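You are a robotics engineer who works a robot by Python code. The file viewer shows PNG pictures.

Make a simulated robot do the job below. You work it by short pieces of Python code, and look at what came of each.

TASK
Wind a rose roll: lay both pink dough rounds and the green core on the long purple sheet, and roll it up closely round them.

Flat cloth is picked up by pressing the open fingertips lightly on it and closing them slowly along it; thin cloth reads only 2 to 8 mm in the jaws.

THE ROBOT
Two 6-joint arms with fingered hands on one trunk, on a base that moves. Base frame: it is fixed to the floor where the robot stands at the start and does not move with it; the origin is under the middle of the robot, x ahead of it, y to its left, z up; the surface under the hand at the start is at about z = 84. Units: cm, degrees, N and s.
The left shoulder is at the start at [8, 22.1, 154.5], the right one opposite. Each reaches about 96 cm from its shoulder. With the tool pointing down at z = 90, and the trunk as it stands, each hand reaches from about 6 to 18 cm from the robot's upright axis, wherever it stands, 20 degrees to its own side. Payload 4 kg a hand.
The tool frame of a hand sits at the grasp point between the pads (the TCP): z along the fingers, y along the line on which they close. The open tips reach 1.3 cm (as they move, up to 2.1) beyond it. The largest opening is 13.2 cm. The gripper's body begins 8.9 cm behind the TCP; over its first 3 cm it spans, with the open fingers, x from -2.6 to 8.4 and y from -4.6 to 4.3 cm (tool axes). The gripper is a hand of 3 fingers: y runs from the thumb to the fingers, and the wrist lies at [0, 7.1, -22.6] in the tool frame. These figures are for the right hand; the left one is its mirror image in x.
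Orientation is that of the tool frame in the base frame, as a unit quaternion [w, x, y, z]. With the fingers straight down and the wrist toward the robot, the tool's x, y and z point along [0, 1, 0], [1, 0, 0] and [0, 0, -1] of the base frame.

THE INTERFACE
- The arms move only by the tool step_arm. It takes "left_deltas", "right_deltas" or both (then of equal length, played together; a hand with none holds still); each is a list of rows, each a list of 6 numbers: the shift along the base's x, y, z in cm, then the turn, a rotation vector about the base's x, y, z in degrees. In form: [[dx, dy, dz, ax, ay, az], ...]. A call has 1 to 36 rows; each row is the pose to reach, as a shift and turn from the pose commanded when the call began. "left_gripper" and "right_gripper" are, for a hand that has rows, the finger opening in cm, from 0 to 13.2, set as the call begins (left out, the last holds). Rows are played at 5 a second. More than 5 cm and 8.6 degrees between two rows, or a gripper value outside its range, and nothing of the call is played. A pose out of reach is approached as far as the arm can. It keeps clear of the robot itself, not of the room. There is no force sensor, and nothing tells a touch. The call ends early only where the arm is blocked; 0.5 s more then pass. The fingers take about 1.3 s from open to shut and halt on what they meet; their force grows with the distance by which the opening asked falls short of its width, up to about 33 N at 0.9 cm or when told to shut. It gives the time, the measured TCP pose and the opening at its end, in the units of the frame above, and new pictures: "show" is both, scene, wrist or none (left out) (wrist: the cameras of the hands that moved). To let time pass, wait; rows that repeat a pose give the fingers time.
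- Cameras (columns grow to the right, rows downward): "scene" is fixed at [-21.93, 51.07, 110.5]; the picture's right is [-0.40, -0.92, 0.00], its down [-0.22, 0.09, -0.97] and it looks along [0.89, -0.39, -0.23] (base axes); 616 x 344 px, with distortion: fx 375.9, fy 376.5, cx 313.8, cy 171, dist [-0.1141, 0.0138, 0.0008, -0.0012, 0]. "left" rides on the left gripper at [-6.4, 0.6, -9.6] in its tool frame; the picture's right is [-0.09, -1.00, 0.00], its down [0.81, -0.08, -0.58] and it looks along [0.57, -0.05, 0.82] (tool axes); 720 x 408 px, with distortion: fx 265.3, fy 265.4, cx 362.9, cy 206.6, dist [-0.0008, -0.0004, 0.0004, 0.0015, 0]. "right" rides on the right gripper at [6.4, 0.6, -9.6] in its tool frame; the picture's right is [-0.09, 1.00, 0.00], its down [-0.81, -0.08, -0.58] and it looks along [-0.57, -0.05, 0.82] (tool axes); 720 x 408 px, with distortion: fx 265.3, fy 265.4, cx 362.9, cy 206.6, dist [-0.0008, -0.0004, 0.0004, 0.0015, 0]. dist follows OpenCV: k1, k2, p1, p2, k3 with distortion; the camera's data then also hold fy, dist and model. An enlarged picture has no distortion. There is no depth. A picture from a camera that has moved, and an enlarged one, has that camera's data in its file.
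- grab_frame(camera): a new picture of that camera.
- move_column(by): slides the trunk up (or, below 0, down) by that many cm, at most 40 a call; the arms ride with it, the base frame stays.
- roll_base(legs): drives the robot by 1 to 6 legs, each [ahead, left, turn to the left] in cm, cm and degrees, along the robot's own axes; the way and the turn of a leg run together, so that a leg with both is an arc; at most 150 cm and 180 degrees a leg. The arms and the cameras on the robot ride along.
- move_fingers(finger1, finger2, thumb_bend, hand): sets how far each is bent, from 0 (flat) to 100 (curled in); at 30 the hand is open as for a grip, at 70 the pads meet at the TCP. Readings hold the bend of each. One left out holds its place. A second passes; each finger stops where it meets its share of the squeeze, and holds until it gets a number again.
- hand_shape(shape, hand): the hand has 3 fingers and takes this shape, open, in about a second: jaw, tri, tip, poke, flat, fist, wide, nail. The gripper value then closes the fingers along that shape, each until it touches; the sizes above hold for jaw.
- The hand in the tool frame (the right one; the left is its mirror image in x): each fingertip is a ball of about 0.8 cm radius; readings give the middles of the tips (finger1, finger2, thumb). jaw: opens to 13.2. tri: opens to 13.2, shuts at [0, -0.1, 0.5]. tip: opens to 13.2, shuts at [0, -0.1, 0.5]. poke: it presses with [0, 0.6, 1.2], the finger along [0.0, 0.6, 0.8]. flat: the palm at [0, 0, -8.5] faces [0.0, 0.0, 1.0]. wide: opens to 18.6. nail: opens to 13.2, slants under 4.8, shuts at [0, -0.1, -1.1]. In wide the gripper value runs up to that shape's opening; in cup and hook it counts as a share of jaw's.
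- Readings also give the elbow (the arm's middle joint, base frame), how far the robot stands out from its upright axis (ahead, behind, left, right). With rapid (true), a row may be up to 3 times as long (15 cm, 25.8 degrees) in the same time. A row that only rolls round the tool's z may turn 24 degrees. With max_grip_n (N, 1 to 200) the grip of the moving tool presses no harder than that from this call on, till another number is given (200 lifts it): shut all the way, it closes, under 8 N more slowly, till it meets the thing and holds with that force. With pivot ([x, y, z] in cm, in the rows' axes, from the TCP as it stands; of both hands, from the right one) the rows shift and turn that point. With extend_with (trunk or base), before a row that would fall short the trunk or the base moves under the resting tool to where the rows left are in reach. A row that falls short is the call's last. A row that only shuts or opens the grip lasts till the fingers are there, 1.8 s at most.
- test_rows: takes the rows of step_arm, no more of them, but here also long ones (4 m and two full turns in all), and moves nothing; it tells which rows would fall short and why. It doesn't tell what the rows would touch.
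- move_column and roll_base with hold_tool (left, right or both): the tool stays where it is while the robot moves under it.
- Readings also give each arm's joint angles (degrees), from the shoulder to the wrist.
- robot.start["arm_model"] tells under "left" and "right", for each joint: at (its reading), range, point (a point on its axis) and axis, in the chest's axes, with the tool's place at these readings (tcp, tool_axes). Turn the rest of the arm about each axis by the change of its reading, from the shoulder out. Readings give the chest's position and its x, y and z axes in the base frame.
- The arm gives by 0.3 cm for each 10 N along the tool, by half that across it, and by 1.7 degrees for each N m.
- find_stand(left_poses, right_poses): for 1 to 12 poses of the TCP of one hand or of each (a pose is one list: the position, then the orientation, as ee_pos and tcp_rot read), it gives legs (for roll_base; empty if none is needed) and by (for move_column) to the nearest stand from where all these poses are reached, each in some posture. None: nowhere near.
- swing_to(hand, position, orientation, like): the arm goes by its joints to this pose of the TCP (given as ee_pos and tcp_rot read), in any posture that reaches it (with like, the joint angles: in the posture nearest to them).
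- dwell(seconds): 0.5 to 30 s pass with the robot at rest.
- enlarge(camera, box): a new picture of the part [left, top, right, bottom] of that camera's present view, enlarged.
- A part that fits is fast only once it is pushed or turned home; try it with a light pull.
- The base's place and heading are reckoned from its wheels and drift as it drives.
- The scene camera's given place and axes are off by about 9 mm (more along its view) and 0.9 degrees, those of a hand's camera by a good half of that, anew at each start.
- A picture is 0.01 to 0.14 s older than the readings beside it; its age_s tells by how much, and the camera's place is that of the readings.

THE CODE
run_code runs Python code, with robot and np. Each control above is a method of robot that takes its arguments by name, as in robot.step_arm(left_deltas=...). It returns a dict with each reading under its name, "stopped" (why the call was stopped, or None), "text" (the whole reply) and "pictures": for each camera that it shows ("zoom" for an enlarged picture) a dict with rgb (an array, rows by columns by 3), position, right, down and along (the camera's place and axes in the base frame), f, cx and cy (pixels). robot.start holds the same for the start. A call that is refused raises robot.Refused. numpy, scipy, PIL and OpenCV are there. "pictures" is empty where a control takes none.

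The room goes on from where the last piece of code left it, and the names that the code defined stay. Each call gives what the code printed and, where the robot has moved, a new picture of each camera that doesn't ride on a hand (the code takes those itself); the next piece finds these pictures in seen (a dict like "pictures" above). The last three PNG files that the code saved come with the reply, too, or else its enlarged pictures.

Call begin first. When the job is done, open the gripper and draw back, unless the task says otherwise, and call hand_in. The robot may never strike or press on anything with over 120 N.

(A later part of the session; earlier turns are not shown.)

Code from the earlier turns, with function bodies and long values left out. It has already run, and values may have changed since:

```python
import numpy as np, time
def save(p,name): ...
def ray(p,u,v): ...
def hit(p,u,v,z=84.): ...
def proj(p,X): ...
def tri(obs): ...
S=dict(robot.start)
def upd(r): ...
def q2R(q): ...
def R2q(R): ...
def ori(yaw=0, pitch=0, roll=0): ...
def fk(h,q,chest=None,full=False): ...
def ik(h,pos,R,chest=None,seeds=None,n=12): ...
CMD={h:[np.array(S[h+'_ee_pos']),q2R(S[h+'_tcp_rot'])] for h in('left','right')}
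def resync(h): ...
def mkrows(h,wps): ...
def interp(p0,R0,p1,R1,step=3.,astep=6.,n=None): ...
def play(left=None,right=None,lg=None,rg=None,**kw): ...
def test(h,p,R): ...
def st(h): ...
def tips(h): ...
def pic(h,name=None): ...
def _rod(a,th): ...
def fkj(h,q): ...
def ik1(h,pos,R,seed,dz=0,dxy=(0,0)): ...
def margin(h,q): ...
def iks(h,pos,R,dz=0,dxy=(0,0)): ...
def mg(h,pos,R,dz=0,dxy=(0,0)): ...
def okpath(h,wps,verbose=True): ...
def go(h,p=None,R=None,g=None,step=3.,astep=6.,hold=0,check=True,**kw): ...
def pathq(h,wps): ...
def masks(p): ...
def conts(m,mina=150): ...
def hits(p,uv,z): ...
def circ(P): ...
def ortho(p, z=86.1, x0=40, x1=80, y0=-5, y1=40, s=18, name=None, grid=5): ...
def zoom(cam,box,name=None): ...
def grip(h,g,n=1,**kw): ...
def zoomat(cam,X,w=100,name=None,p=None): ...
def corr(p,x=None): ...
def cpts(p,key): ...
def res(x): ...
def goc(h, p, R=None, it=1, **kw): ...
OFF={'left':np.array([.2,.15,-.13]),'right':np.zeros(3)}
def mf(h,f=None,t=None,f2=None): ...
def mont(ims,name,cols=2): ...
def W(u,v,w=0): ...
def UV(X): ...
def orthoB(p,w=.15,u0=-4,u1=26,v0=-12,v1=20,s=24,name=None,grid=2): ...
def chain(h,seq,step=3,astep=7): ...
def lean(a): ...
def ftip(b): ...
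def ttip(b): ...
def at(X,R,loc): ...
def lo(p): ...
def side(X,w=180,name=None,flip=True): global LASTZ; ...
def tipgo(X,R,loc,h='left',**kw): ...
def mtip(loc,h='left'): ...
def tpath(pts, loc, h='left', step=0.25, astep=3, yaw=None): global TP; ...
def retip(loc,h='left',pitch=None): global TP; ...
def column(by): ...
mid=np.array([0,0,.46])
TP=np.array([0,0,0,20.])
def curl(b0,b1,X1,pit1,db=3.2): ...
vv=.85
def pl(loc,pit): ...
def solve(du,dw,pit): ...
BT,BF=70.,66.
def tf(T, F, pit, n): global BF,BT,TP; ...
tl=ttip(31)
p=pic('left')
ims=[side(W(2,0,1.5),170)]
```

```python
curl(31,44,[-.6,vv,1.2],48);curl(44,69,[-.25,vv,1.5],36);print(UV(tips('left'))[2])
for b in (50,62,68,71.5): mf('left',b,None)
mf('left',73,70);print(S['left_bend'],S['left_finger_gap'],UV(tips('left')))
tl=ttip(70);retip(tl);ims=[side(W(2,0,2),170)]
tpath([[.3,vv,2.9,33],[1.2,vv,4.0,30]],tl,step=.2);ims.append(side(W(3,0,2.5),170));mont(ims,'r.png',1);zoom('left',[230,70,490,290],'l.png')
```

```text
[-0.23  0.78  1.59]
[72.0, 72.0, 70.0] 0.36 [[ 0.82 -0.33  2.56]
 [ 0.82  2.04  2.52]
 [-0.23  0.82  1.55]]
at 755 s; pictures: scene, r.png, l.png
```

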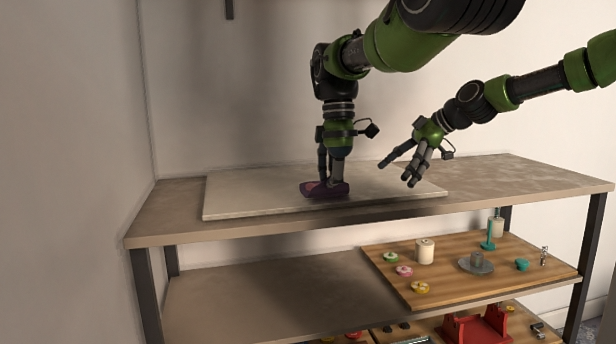

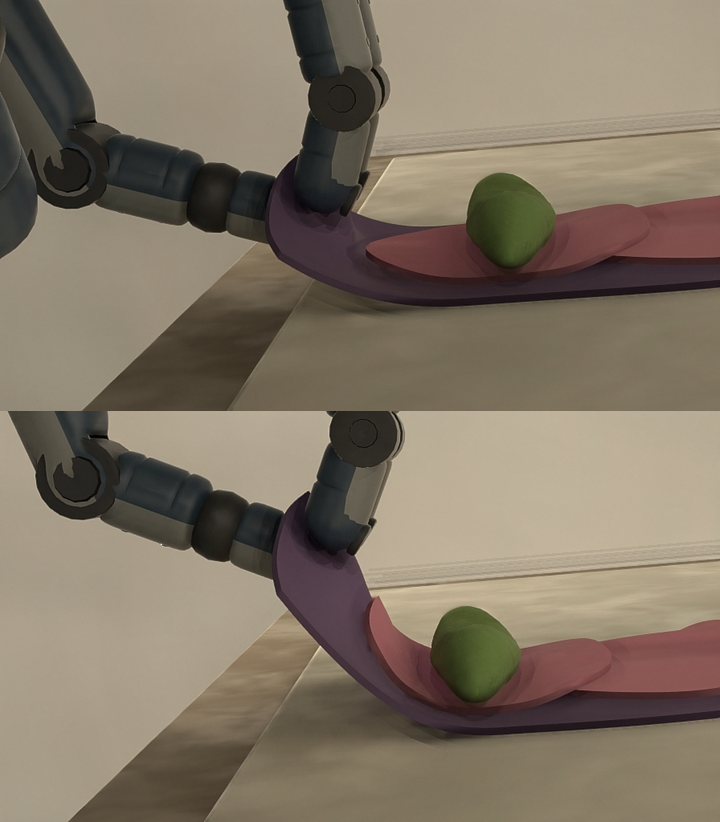

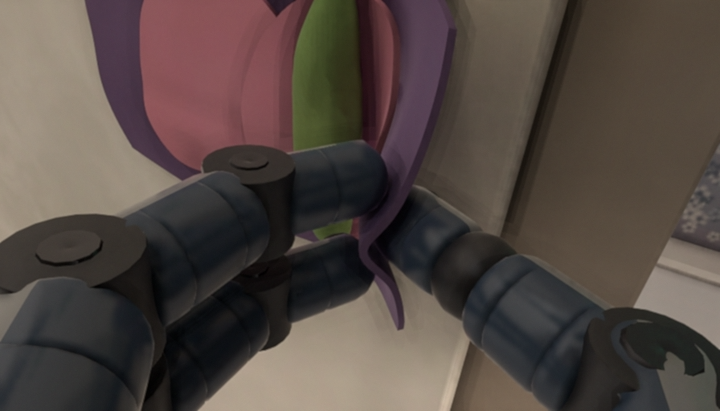

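```python
tpath([[2.5,vv,4.7,26],[3.8,vv,4.8,22]],tl,step=.2);tpath([[4.8,vv,4.6,18],[5.6,vv,4.1,14],[5.9,vv,3.5,11]],tl,step=.15,astep=1.5)
go('right',W(8,-16,3.6),ori(168,0,-45),step=1.5)
tpath([[5.85,vv,2.85,10]],tl,step=.12);print(mtip(tl));ims=[side(W(6,0,2),130)]
mf('left',69,None);mf('left',64,None);mf('left',57,None);ims.append(side(W(6,0,2),130));print(S['left_bend'],UV(tips('left')))
mont(ims,'r.png',1);zoom('left',[230,40,500,290],'l.png')
```

```text
[5.89 0.81 2.99]
[56.0, 56.0, 70.0] [[ 9.78 -0.41  3.55]
 [ 9.77  1.98  3.59]
 [ 5.89  0.85  2.96]]
at 768 s; pictures: scene, r.png, l.png
```

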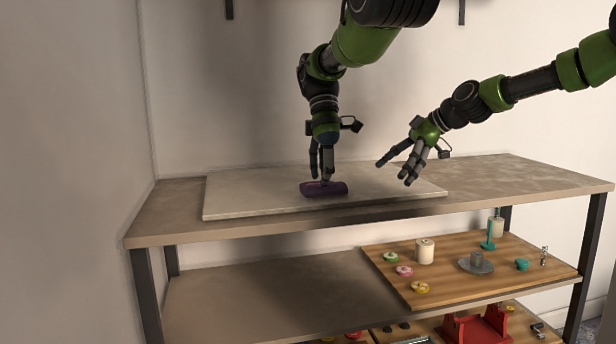

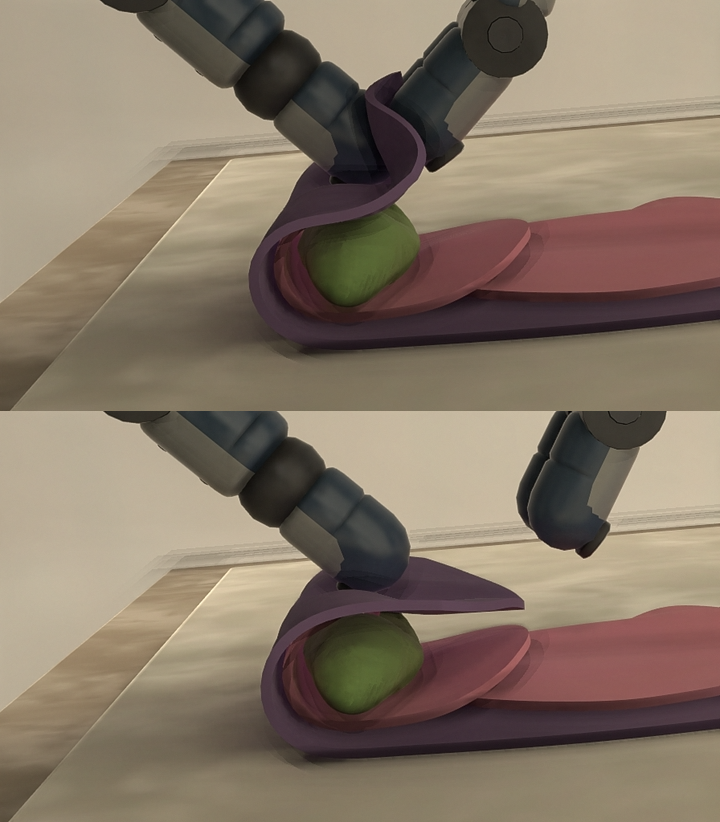

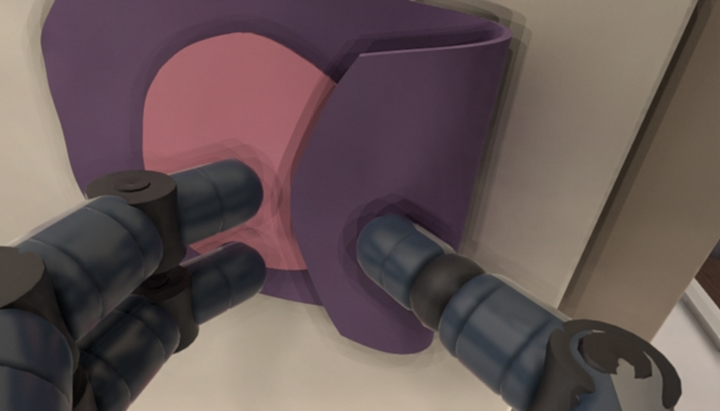

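```python
def tf(T,F,pit,n):
    global BT,BF,TP
    T0=np.array([TP[0],TP[2]]);p0=TP[3];F0=T0+pl(ftip(BF),p0)-pl(ttip(BT),p0)
    for k in range(1,n+1):
        a=k/n;t=T0+(np.array(T)-T0)*a;f=F0+(np.array(F)-F0)*a;pt=p0+(pit-p0)*a
        (bf,bt),c=solve(*(f-t),pt)
        if c>.01: print('unsolved',k,bf,bt,c)
        Rn=lo(pt);tgt=at(W(t[0],vv,t[1]),Rn,ttip(bt))+OFF['left']
        p_,R_=CMD['left'];fr=.8 if bt>BT else .25     # keep the thumb from easing off in between
        play(left=[(p_+(tgt-p_)*fr,lo(TP[3]+(pt-TP[3])*fr))])
        mf('left',bf,bt);play(left=[(tgt,Rn)])
        BT,BF=bt,bf;TP=np.array([t[0],vv,t[1],pt])
    print('bends',round(BF,1),round(BT,1),S['left_bend'],UV(tips('left')).round(2).tolist())
for b in (61,64,66): mf('left',b,None)
BT,BF=70.,66.
tpath([[5.25,vv,2.85,9],[4.55,vv,2.75,8]],tl,step=.12);print(UV(tips('left')));ims=[side(W(6,0,2),130)]
tf((4.4,2.72),(6.6,2.62),8,4);ims.append(side(W(6,0,2),130))
tf((4.15,2.68),(6.8,2.2),10,5);ims.append(side(W(6,0,2),130))
mont(ims,'r.png',1)
```

```text
[[ 6.88 -0.47  3.1 ]
 [ 6.85  2.02  3.15]
 [ 4.58  0.8   2.83]]
bends 63.5 74.3 [63.0, 63.0, 75.0] [[6.62, -0.42, 2.78], [6.67, 1.9, 2.85], [4.39, 0.75, 2.82]]
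bends 56.4 80.4 [56.0, 56.0, 79.0] [[6.84, -0.27, 2.16], [6.75, 2.08, 2.28], [4.22, 0.91, 2.56]]
at 790 s; pictures: scene, r.png
```

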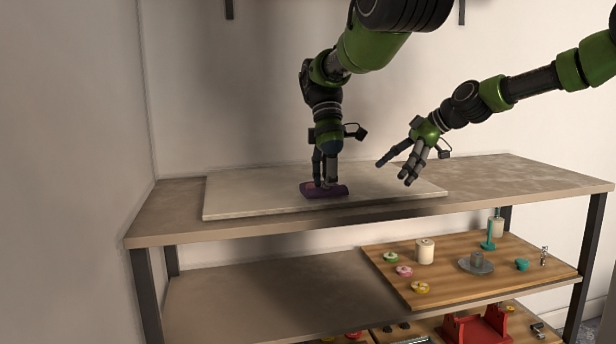

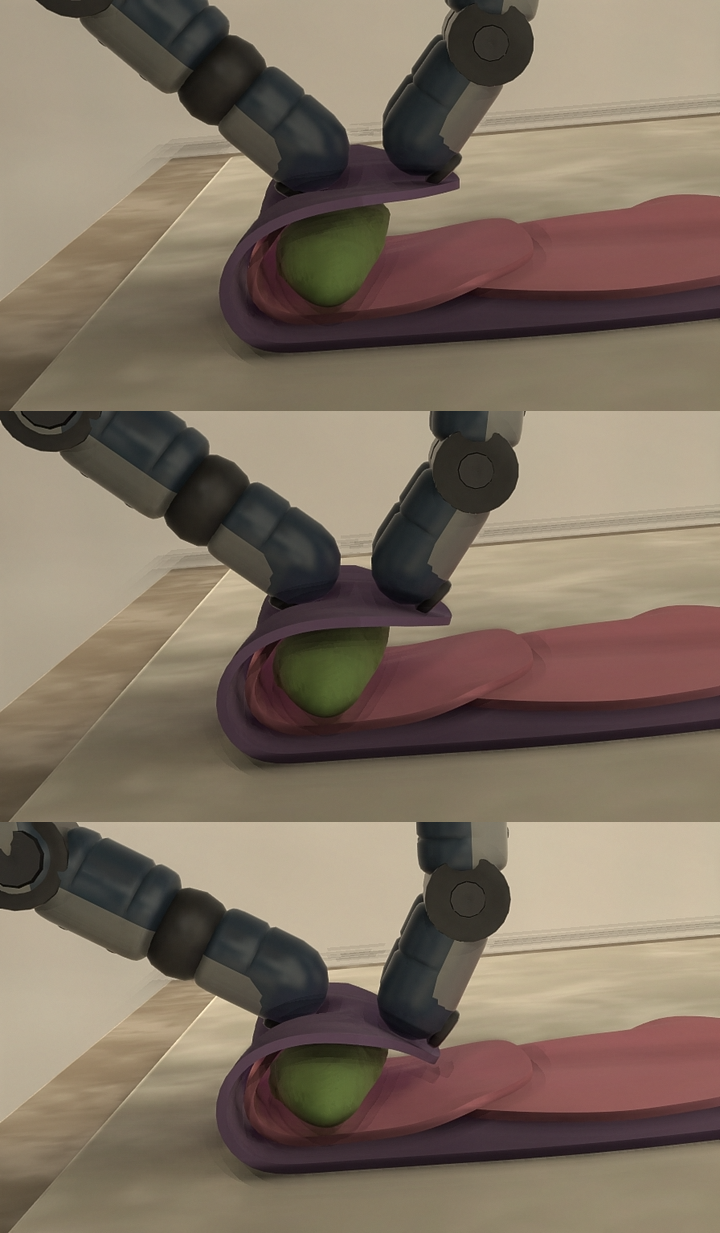

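```python
ims=[]
tf((3.85,2.6),(6.9,1.85),14,4);ims.append(side(W(6,0,2),130))
tf((3.65,2.52),(6.85,1.55),17,3);ims.append(side(W(6,0,2),130))
mont(ims,'r.png',1);zoom('left',[170,40,440,290],'l.png')
```

```text
bends 50.6 86.3 [50.0, 50.0, 86.0] [[6.82, -0.48, 1.7], [6.77, 1.93, 1.79], [3.82, 0.74, 2.51]]
bends 47.9 90.2 [47.0, 47.0, 90.0] [[6.83, -0.42, 1.63], [6.87, 2.04, 1.71], [3.55, 0.73, 2.66]]
at 804 s; pictures: scene, r.png, l.png
```

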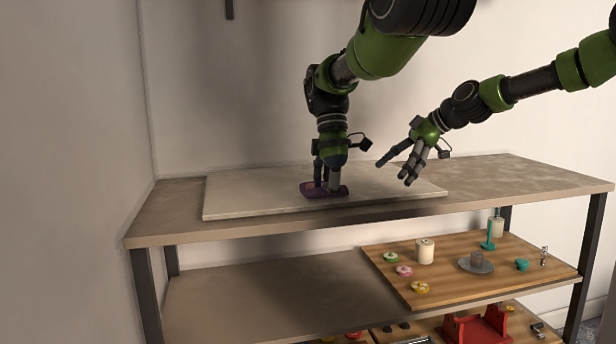

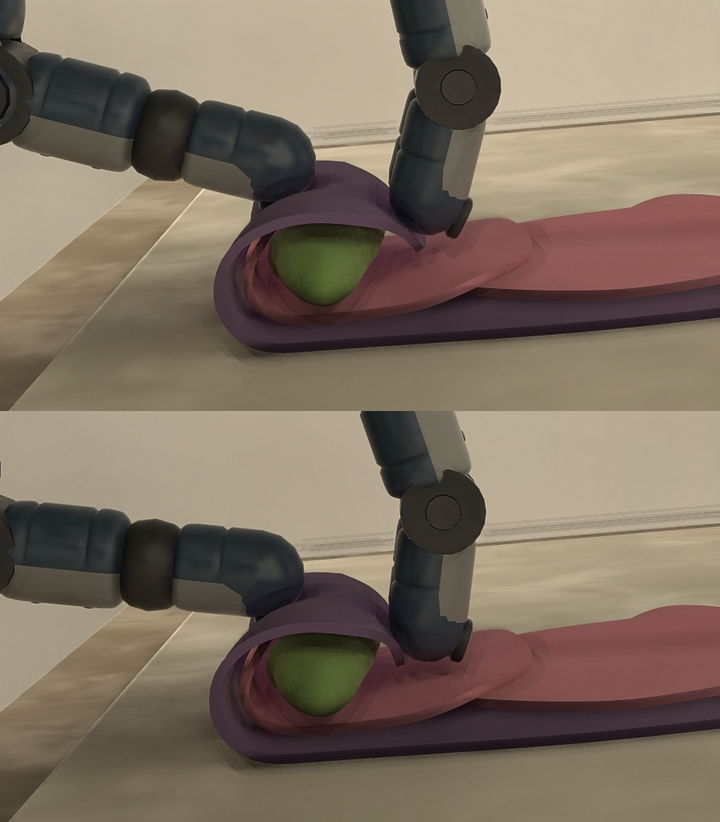

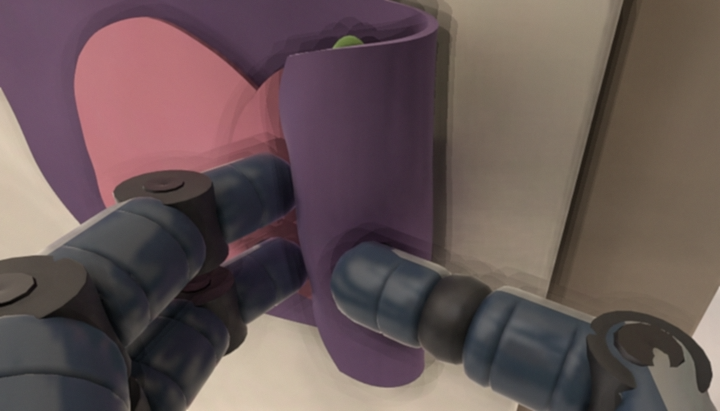

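```python
ims=[]
tf((3.65,2.48),(6.65,1.4),18,2);ims.append(side(W(6,0,2),130))
tf((4.15,2.55),(6.95,1.42),18,3);ims.append(side(W(6,0,2),130))
tf((4.65,2.58),(7.25,1.48),18,3);ims.append(side(W(6,0,2),130))
mont(ims,'r.png',1);zoom('left',[170,40,440,290],'l.png')
```

```text
bends 49.0 91.0 [48.0, 49.0, 91.0] [[6.61, -0.43, 1.47], [6.49, 1.9, 1.49], [3.51, 0.82, 2.73]]
bends 50.3 90.8 [49.0, 50.0, 90.0] [[6.84, -0.46, 1.5], [6.93, 1.95, 1.62], [3.96, 0.73, 2.65]]
bends 51.9 90.0 [50.0, 51.0, 90.0] [[7.46, -0.43, 1.45], [7.39, 2.01, 1.49], [4.66, 0.78, 2.63]]
at 819 s; pictures: scene, r.png, l.png
```

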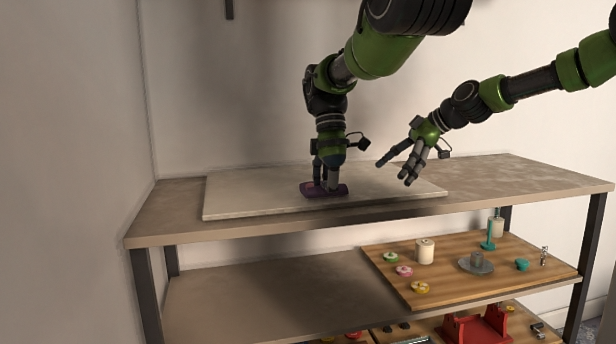

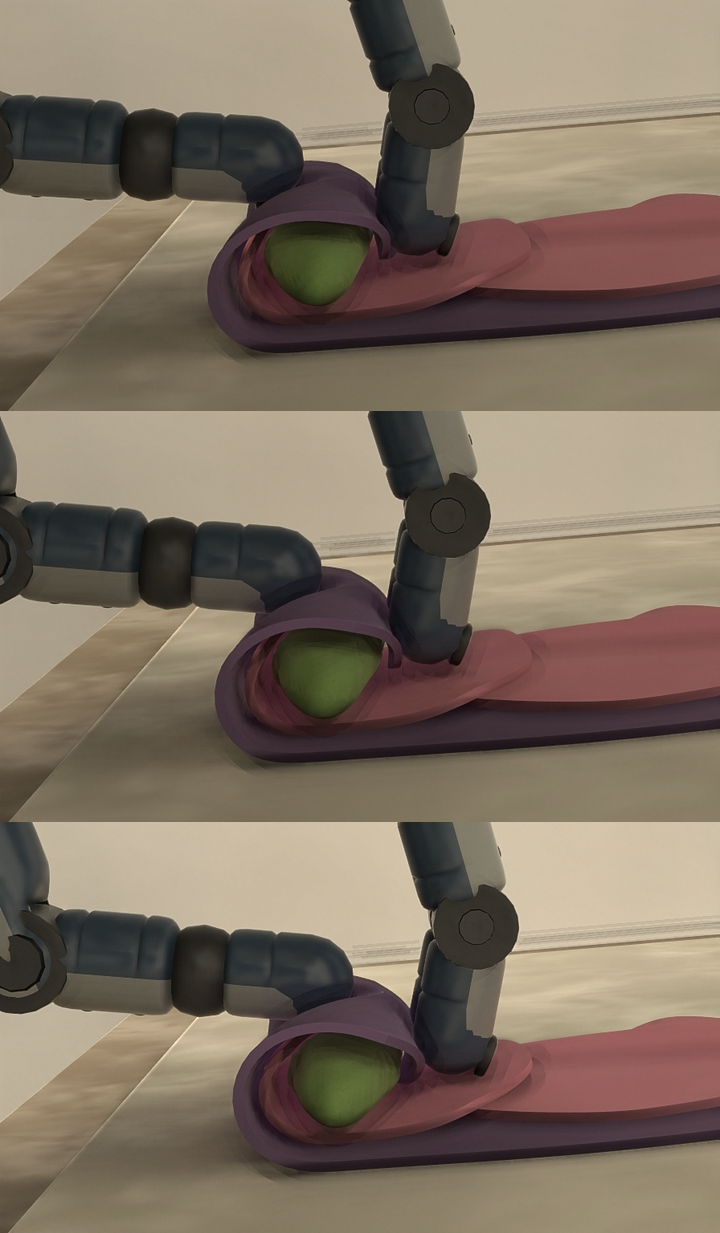

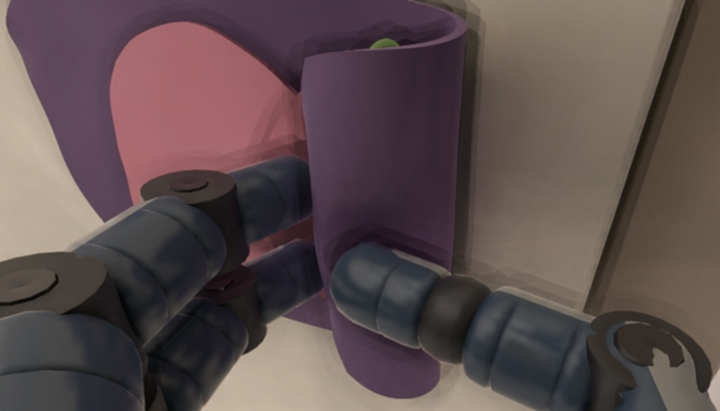

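```python
ims=[]
tf((5.3,2.6),(7.65,1.55),18,3);ims.append(side(W(6.5,0,2),130))
tf((6.0,2.62),(8.1,1.65),17,3);ims.append(side(W(6.5,0,2),130))
mont(ims,'r.png',1);zoom('left',[170,40,480,290],'l.png');zoom('scene',[285,165,375,215],'z.png')
```

```text
bends 54.0 88.9 [53.0, 54.0, 89.0] [[7.54, -0.44, 1.48], [7.46, 1.94, 1.52], [5.13, 0.8, 2.57]]
bends 56.3 87.2 [55.0, 55.0, 87.0] [[8.18, -0.44, 1.6], [8.12, 1.96, 1.58], [5.98, 0.83, 2.63]]
at 830 s; pictures: scene, r.png, l.png, z.png
```

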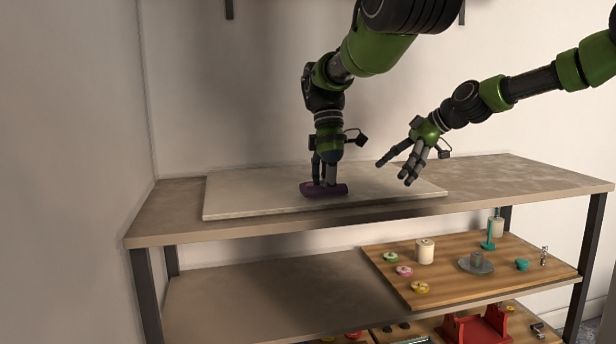

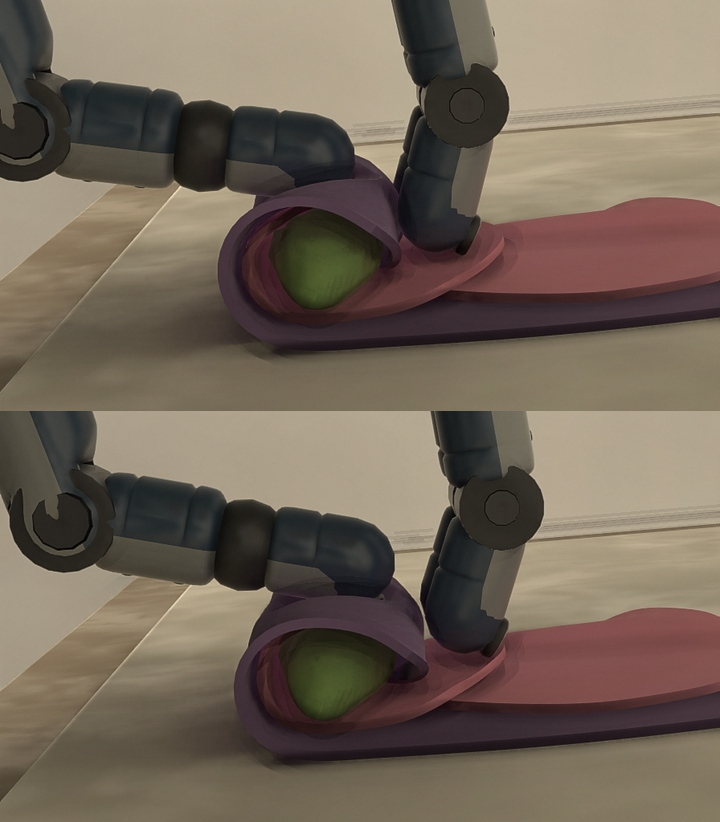

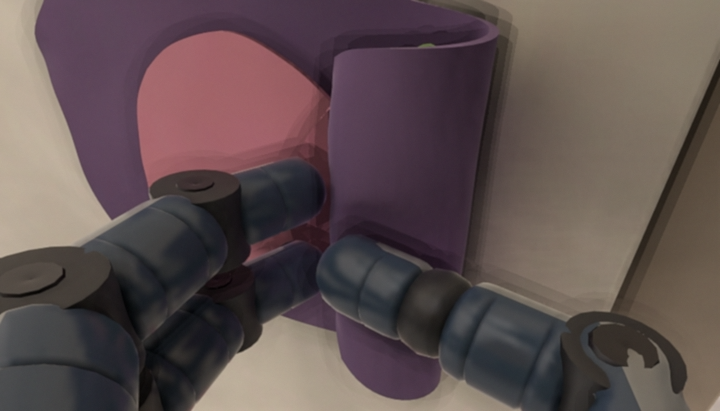

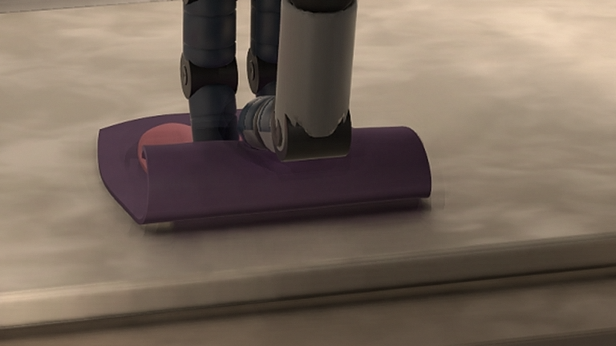

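```python
mf('left',45,None);mf('left',28,None);BF=28;tl=ttip(BT);ims=[];sz=[]
for q in ([6.8,vv,2.68,19],[7.6,vv,2.8,20],[8.4,vv,2.95,21]):
    tpath([q],tl,step=.12,astep=1);print(UV(tips('left'))[2],S['left_bend']);ims.append(side(W(7.5,0,2),130));sz.append(zoom('scene',[290,170,360,209])['rgb'])
mont(ims,'r.png',1);mont(sz,'z.png',1);zoom('left',[200,40,520,310],'l.png')
```

```text
[6.82 0.83 2.66] [28.0, 28.0, 87.0]
[7.37 0.95 2.69] [28.0, 28.0, 87.0]
[8.41 0.78 2.96] [28.0, 28.0, 87.0]
at 838 s; pictures: scene, r.png, z.png, l.png
```

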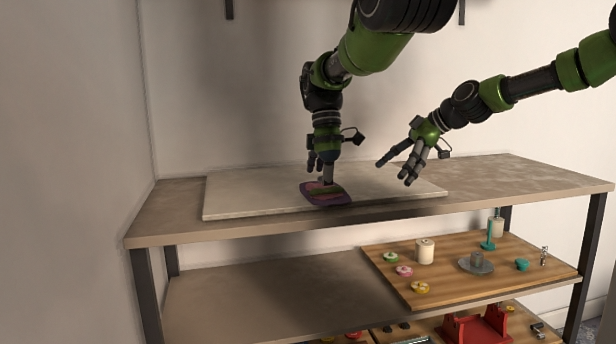

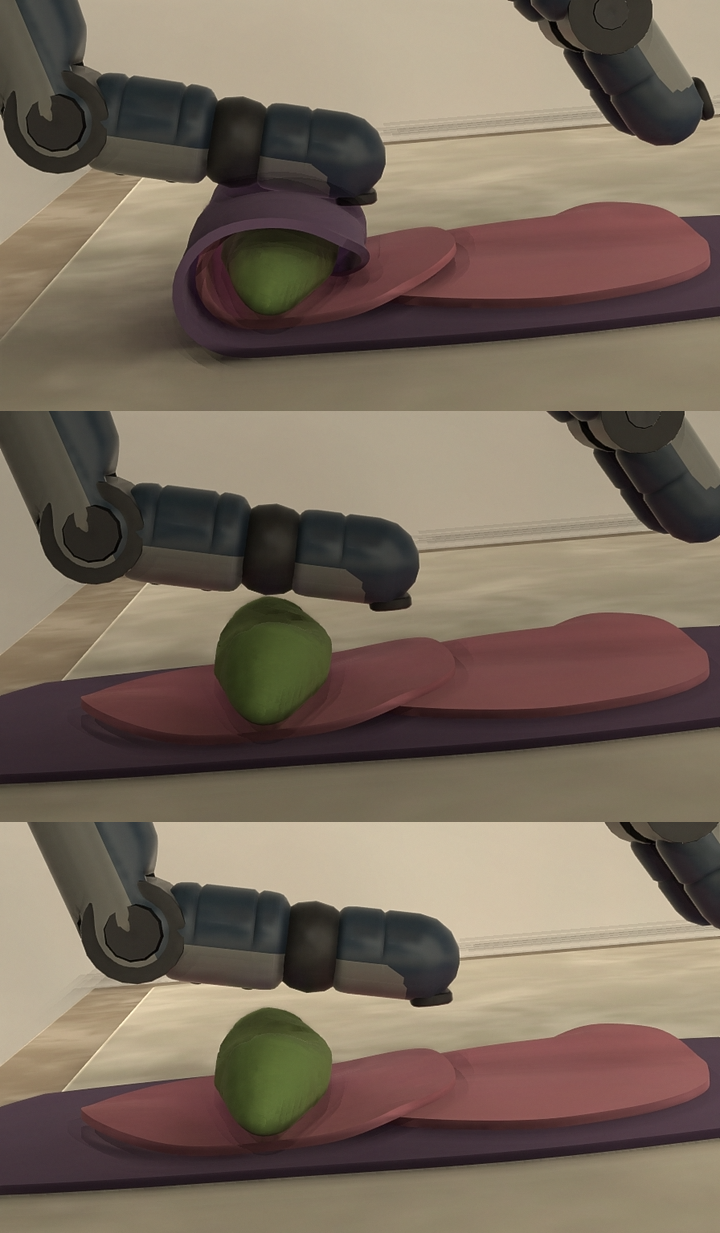

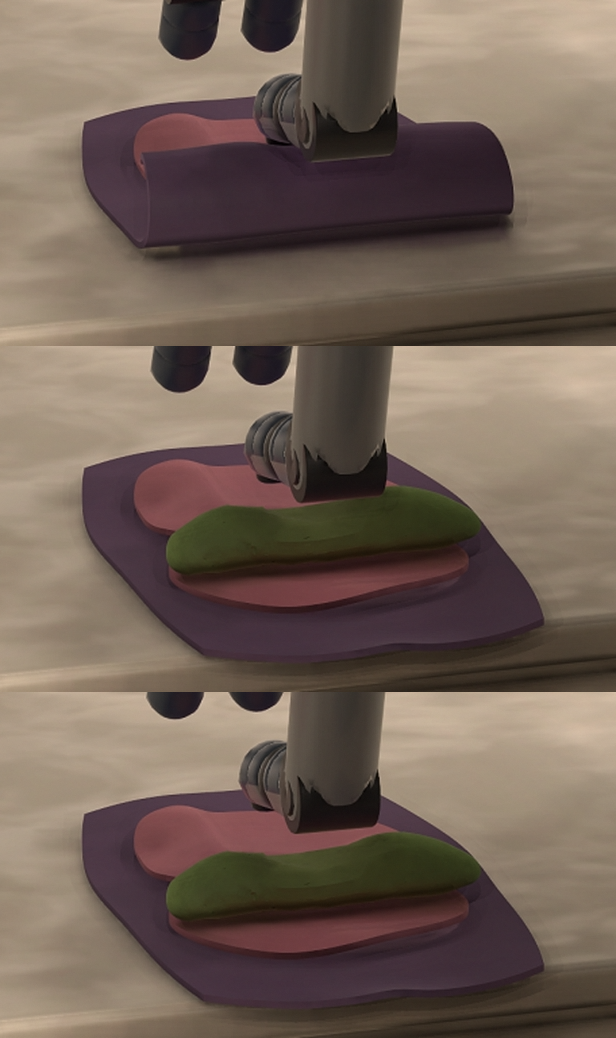

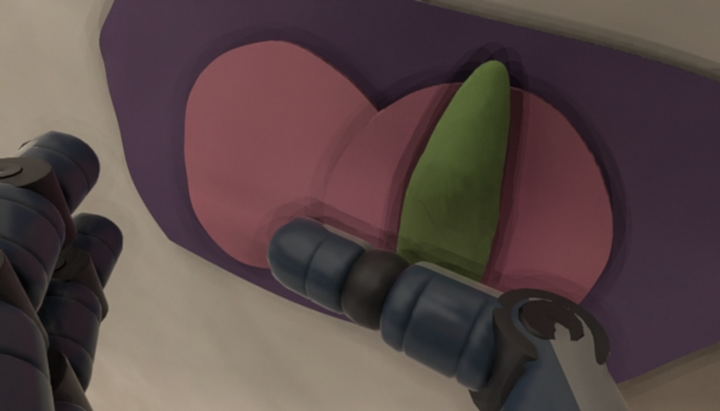

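```python
tpath([[8.4,vv,5.5,21]],tl,step=.5);tpath([[6,vv,7,20]],tl,step=1)
mf('left',58,70);mf('left',58,58);retip(mid)
tpath([[5.3,vv,5,13]],mid,step=.8);p=pic('left');orthoB(corr(p),1.3,u0=0,u1=11,v0=-6,v1=7,s=44,name='o.png',grid=1)
side(W(5.5,0,2),130,'r.png');print(UV(tips('left')))
```

```text
[[ 8.22 -0.41  5.59]
 [ 8.25  1.97  5.45]
 [ 2.34  0.82  4.11]]
at 844 s; pictures: scene, o.png, r.png
```

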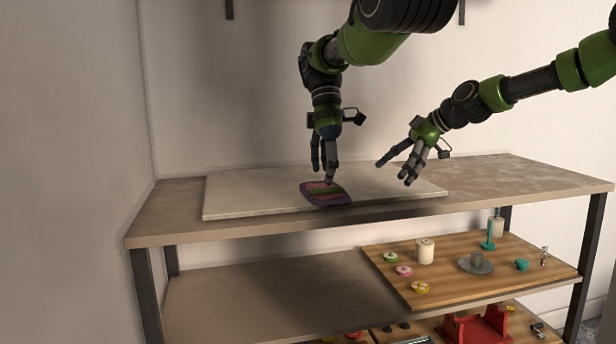

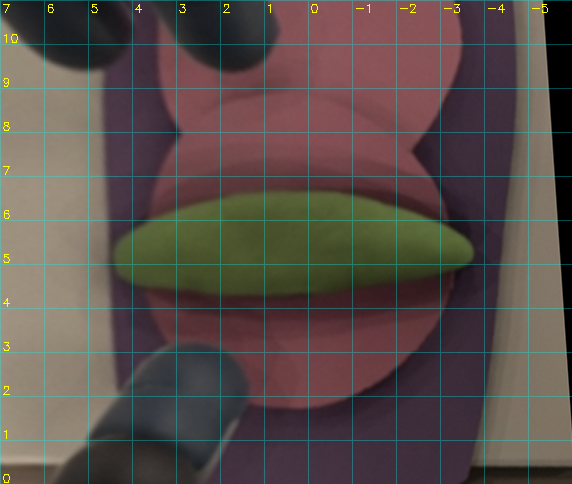

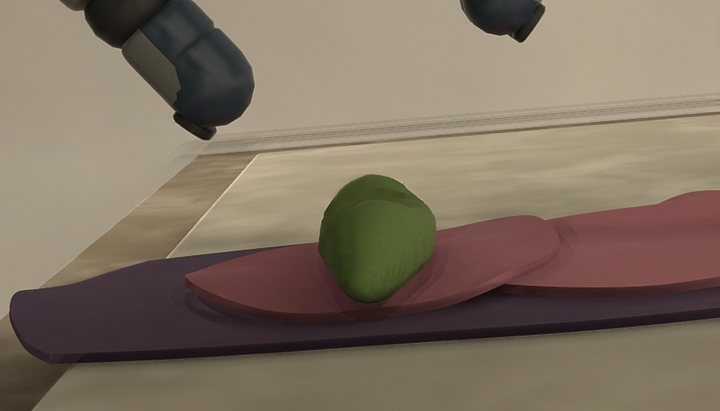

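```python
mf('left',61,61)
tpath([[5.45,.65,2.8,8]],mid,step=.6);tpath([[5.45,.65,1.55,4]],mid,step=.25,astep=1);print(UV(tips('left')))
ims=[side(W(5.5,0,2),130)]
for b in (63,65,66.5,67.5): mf('left',b,b)
print(S['left_finger_gap'],S['left_bend']);ims.append(side(W(5.5,0,2),130))
for b in (65,61): mf('left',b,b)
tpath([[5.45,.65,2.8,8],[5.3,.65,5,13]],mid,step=.5);ims.append(side(W(5.5,0,2),130))
ims.append(zoom('scene',[290,170,360,209])['rgb']);mont(ims,'r.png',2)
p=pic('left');orthoB(corr(p),1.3,u0=0,u1=11,v0=-6,v1=7,s=44,name='o.png',grid=1)
```

```text
[[ 7.71 -0.7   1.76]
 [ 7.74  1.78  1.76]
 [ 3.05  0.53  1.32]]
1.67 [66.0, 66.0, 67.0]
at 855 s; pictures: scene, r.png, o.png
```

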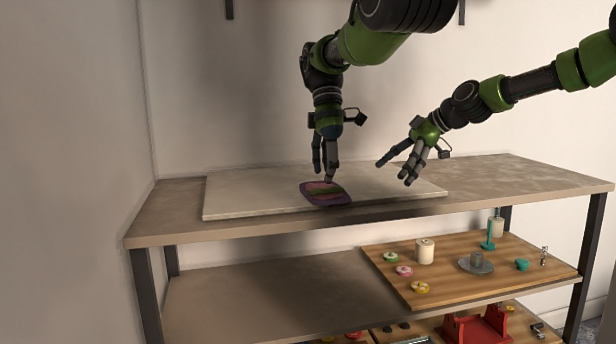

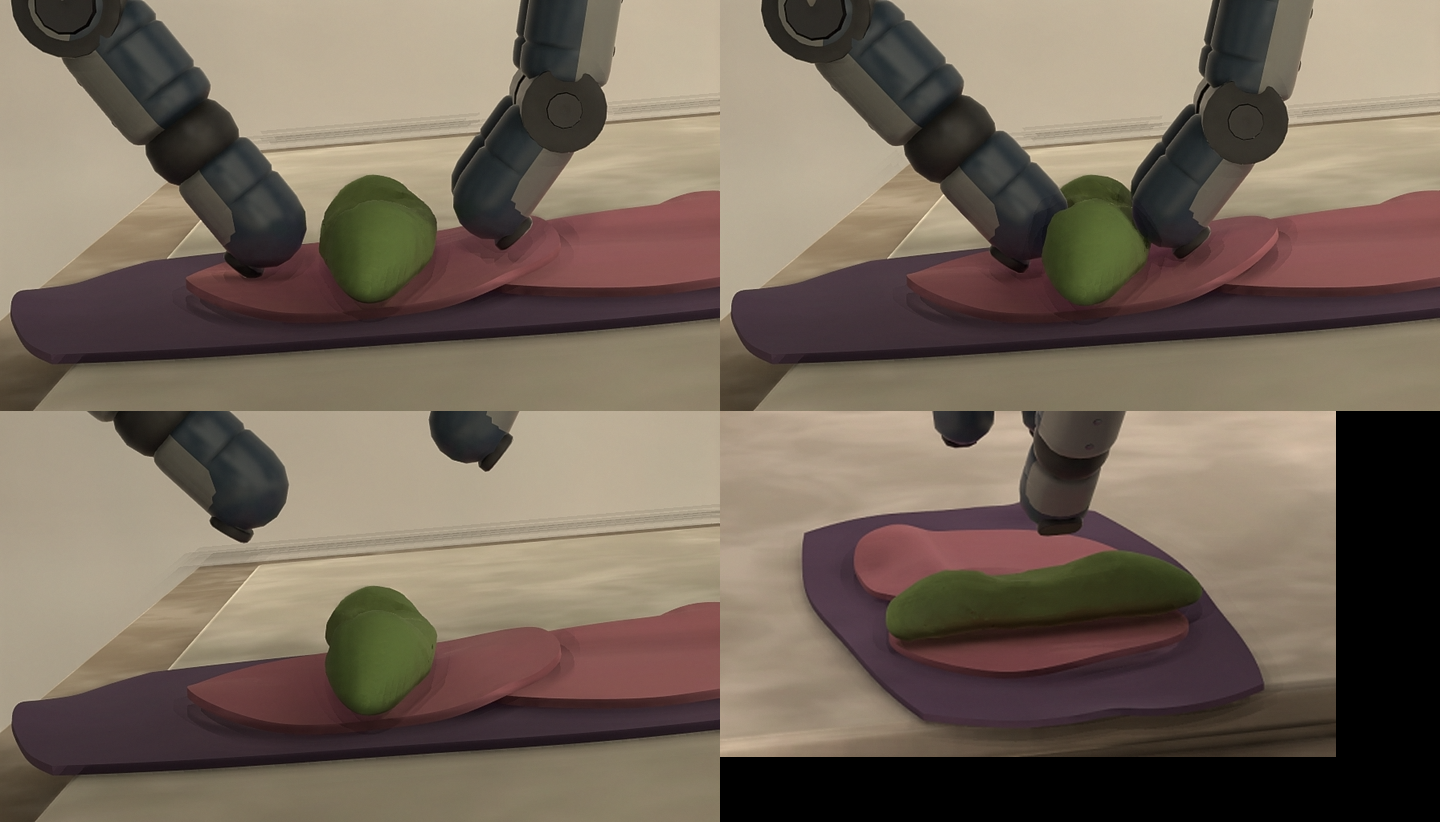

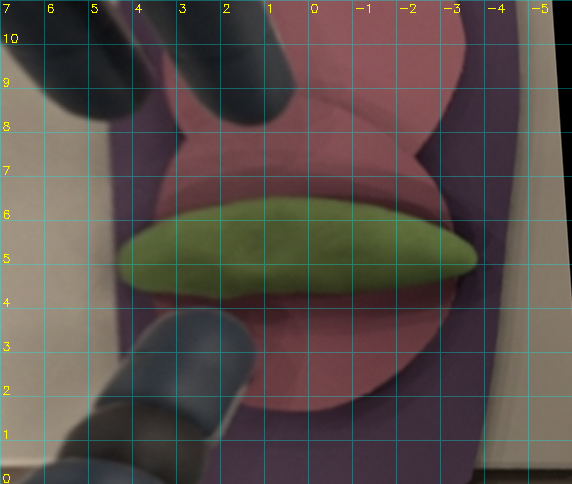

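```python
tpath([[5.4,.65,2.8,8]],mid,step=.6);tpath([[5.4,.65,1.48,4]],mid,step=.25,astep=1)
for b in (63,65,67,68.5,69.7): mf('left',b,b)
print(S['left_finger_gap'],S['left_bend'],UV(tips('left')));ims=[side(W(5.5,0,2),130)]
for b in (66,61): mf('left',b,b)
tpath([[5.45,.65,2.8,8],[5.3,.65,5,13]],mid,step=.5);ims.append(side(W(5.5,0,2),130))
ims.append(zoom('scene',[290,170,360,209])['rgb'])
p=pic('left');ims.append(orthoB(corr(p),1.3,u0=1,u1=10,v0=-6,v1=7,s=44,grid=1));mont(ims,'r.png',2)
```

```text
1.25 [67.0, 67.0, 69.0] [[ 6.56 -0.54  1.43]
 [ 6.52  1.87  1.51]
 [ 4.06  0.67  1.36]]
at 866 s; pictures: scene, r.png
```

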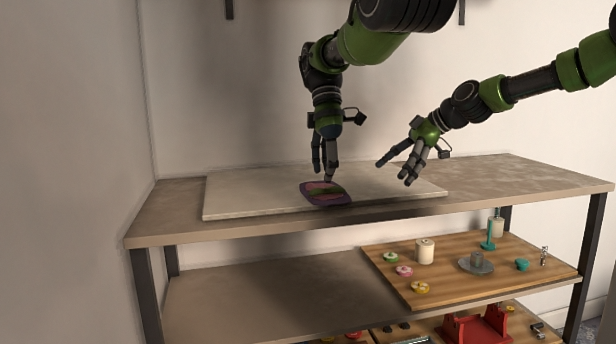

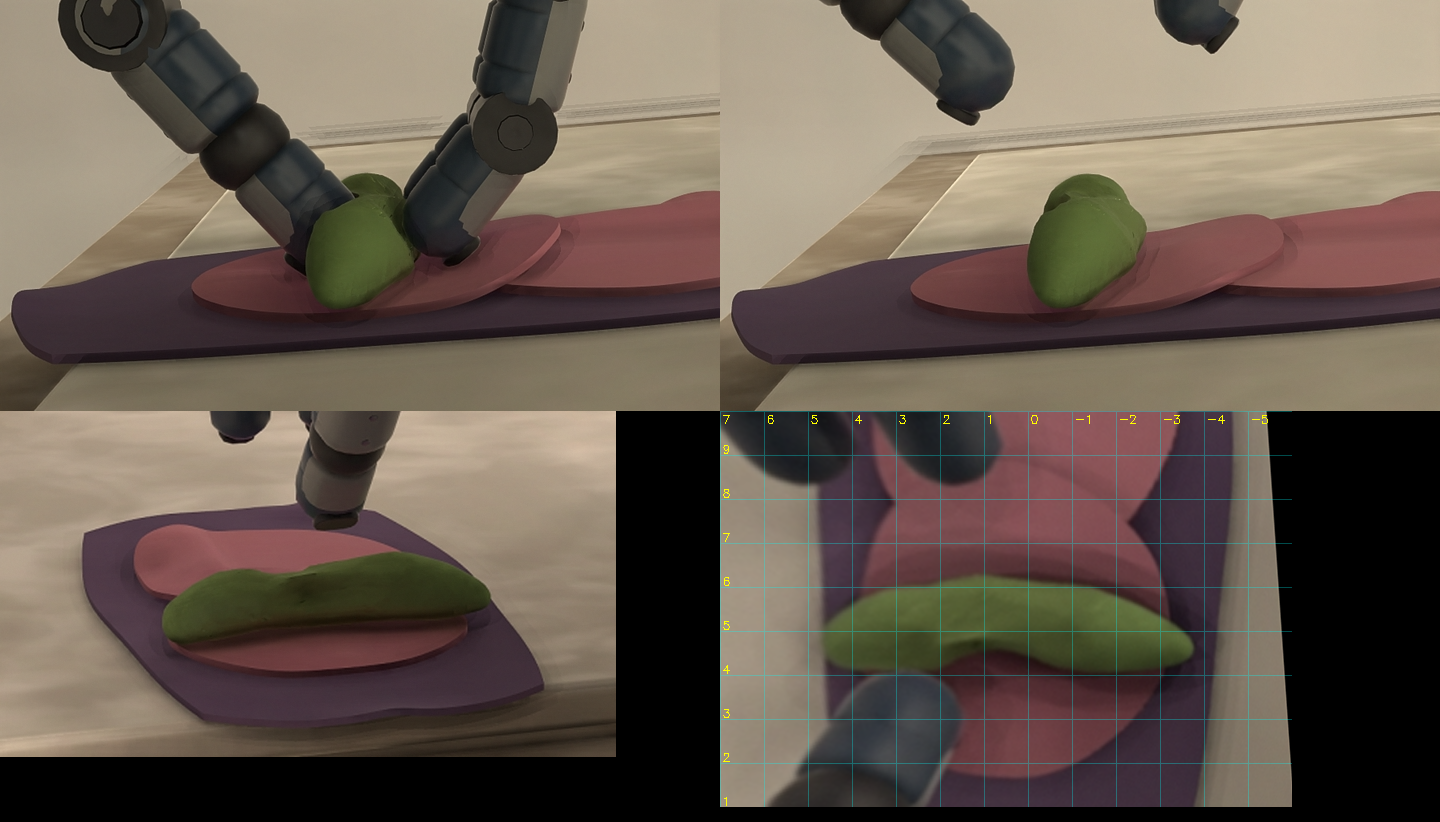

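```python
tpath([[3,.65,8,22]],mid,step=1);mf('left',28,31);tl=ttip(31);retip(tl);print(TP)
go('right',W(6.5,-16,3.6),ori(168,0,-45),step=1.5)
tpath([[-3.15,vv,2.8,20]],tl,step=.8);tpath([[-3.15,vv,.3,19]],tl,step=.6);tpath([[-3.15,vv,-.55,19]],tl);ims=[side(W(2,0,1.5),170)]
tpath([[-2.85,vv,-.52,30],[-2.6,vv,-.42,43],[-2.3,vv,-.32,55],[-1.6,vv,-.25,55]],tl,astep=2.5);print(mtip(tl));ims.append(side(W(2,0,1.5),170))
mont(ims,'r.png',1)
for d_ in ((2.8,-1.13,24),(2.6,-1.1,28),(2.35,-1.07,32),(2.1,-1.0,33)): print(d_,solve(*d_))
```

```text
[-3.83  0.65  5.31 22.  ]
[-1.71  0.9  -0.26]
(2.8, -1.13, 24) (array([50.32, 92.81]), np.float64(1.5321742777251182e-22))
(2.6, -1.1, 28) (array([52.12, 92.97]), np.float64(7.61757715277494e-25))
(2.35, -1.07, 32) (array([54.44, 92.66]), np.float64(2.7226800196650535e-19))
(2.1, -1.0, 33) (array([56.64, 91.22]), np.float64(4.761079649585329e-21))
at 877 s; pictures: scene, r.png
```

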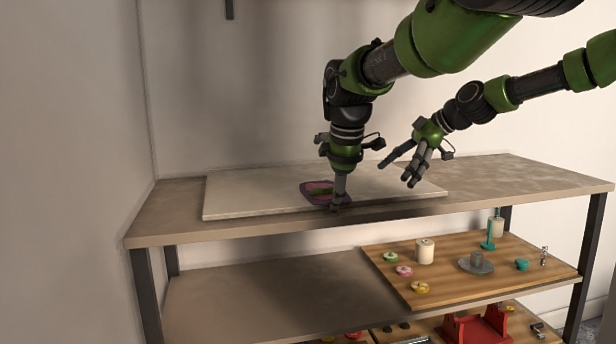

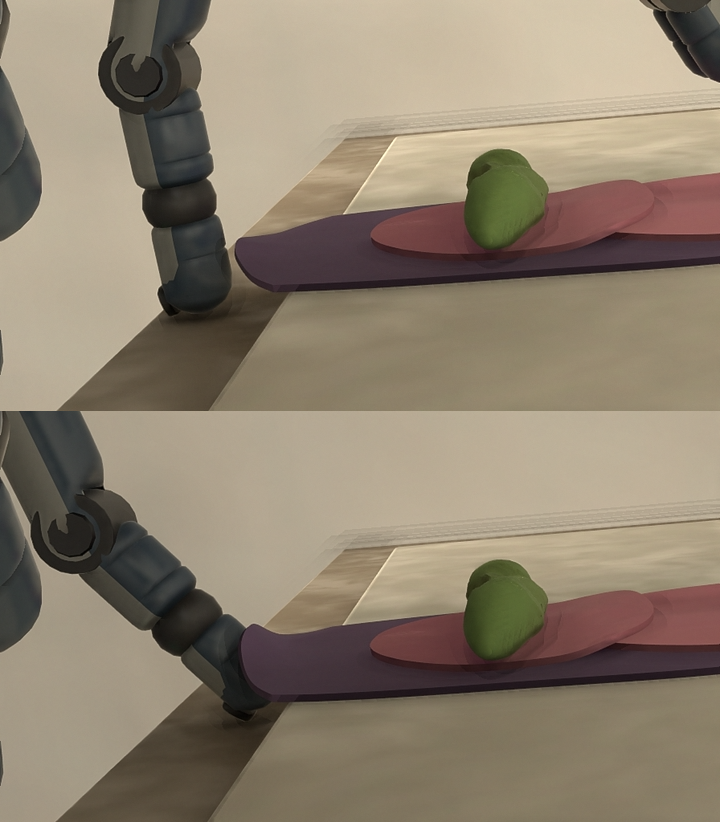

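```python
curl(31,44,[-.6,vv,1.2],48);curl(44,69,[-.25,vv,1.5],36)
for b in (50,62,68,71.5): mf('left',b,None)
mf('left',73,70);print(S['left_bend'],S['left_finger_gap'])
tl=ttip(70);retip(tl)
tpath([[.3,vv,2.9,33],[1.2,vv,4.0,30],[2.5,vv,4.7,26],[3.8,vv,4.8,22]],tl,step=.2);ims=[side(W(4,0,2.5),170)]
tpath([[4.8,vv,4.6,18],[5.55,vv,4.1,14],[5.8,vv,3.5,11]],tl,step=.15,astep=1.5)
go('right',W(8,-16,3.6),ori(168,0,-45),step=1.5)
tpath([[5.7,vv,2.8,10]],tl,step=.12);print(mtip(tl));ims.append(side(W(6,0,2),130));mont(ims,'r.png',1)
```

```text
[72.0, 73.0, 70.0] 0.34
[5.68 0.68 2.77]
at 917 s; pictures: scene, r.png
```

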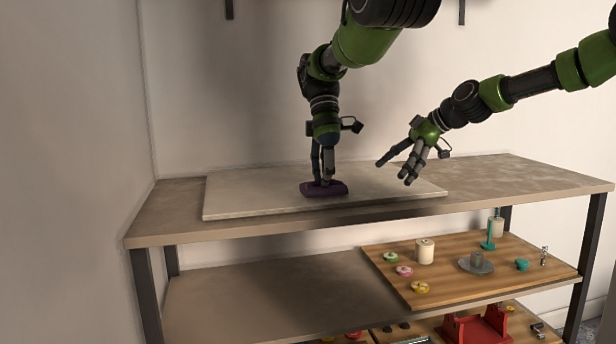

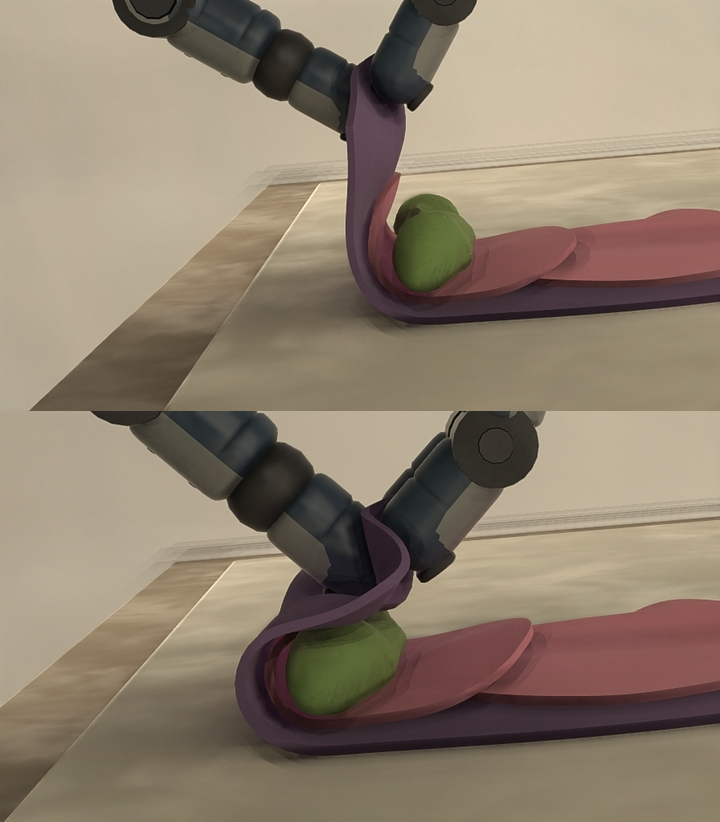

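```python
for b in (69,64,57): mf('left',b,None)
ims=[side(W(6,0,2),130)]
for b in (61,64,66): mf('left',b,None)
BT,BF=70.,66.
tpath([[5.1,vv,2.75,9],[4.5,vv,2.65,8]],tl,step=.12);print(UV(tips('left')));ims.append(side(W(6,0,2),130))
mont(ims,'r.png',1)
```

```text
[[ 6.72 -0.33  2.9 ]
 [ 6.71  2.    2.94]
 [ 4.34  0.86  2.6 ]]
at 926 s; pictures: scene, r.png
```

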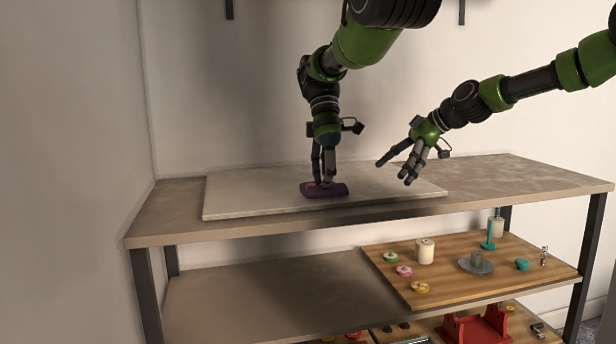

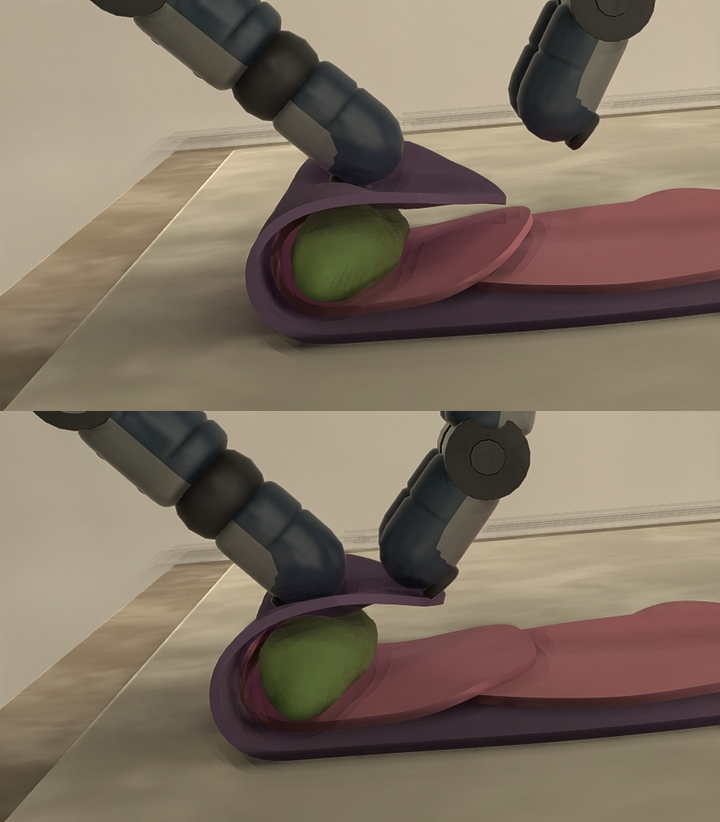

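```python
tf((4.4,2.62),(6.4,2.58),8,4);ims=[side(W(6,0,2),130)]
tf((4.1,2.56),(6.55,2.15),10,5);ims.append(side(W(6,0,2),130))
tf((3.85,2.5),(6.7,1.8),14,4);ims.append(side(W(6,0,2),130))
mont(ims,'r.png',1)
```

```text
bends 65.4 73.2 [65.0, 65.0, 74.0] [[6.41, -0.45, 2.56], [6.48, 1.94, 2.59], [4.42, 0.74, 2.54]]
bends 58.5 79.2 [58.0, 58.0, 80.0] [[6.57, -0.46, 2.18], [6.53, 2.0, 2.08], [4.0, 0.71, 2.6]]
bends 52.4 85.3 [52.0, 52.0, 84.0] [[6.42, -0.34, 1.67], [6.4, 2.05, 1.77], [3.73, 0.88, 2.39]]
at 951 s; pictures: scene, r.png
```

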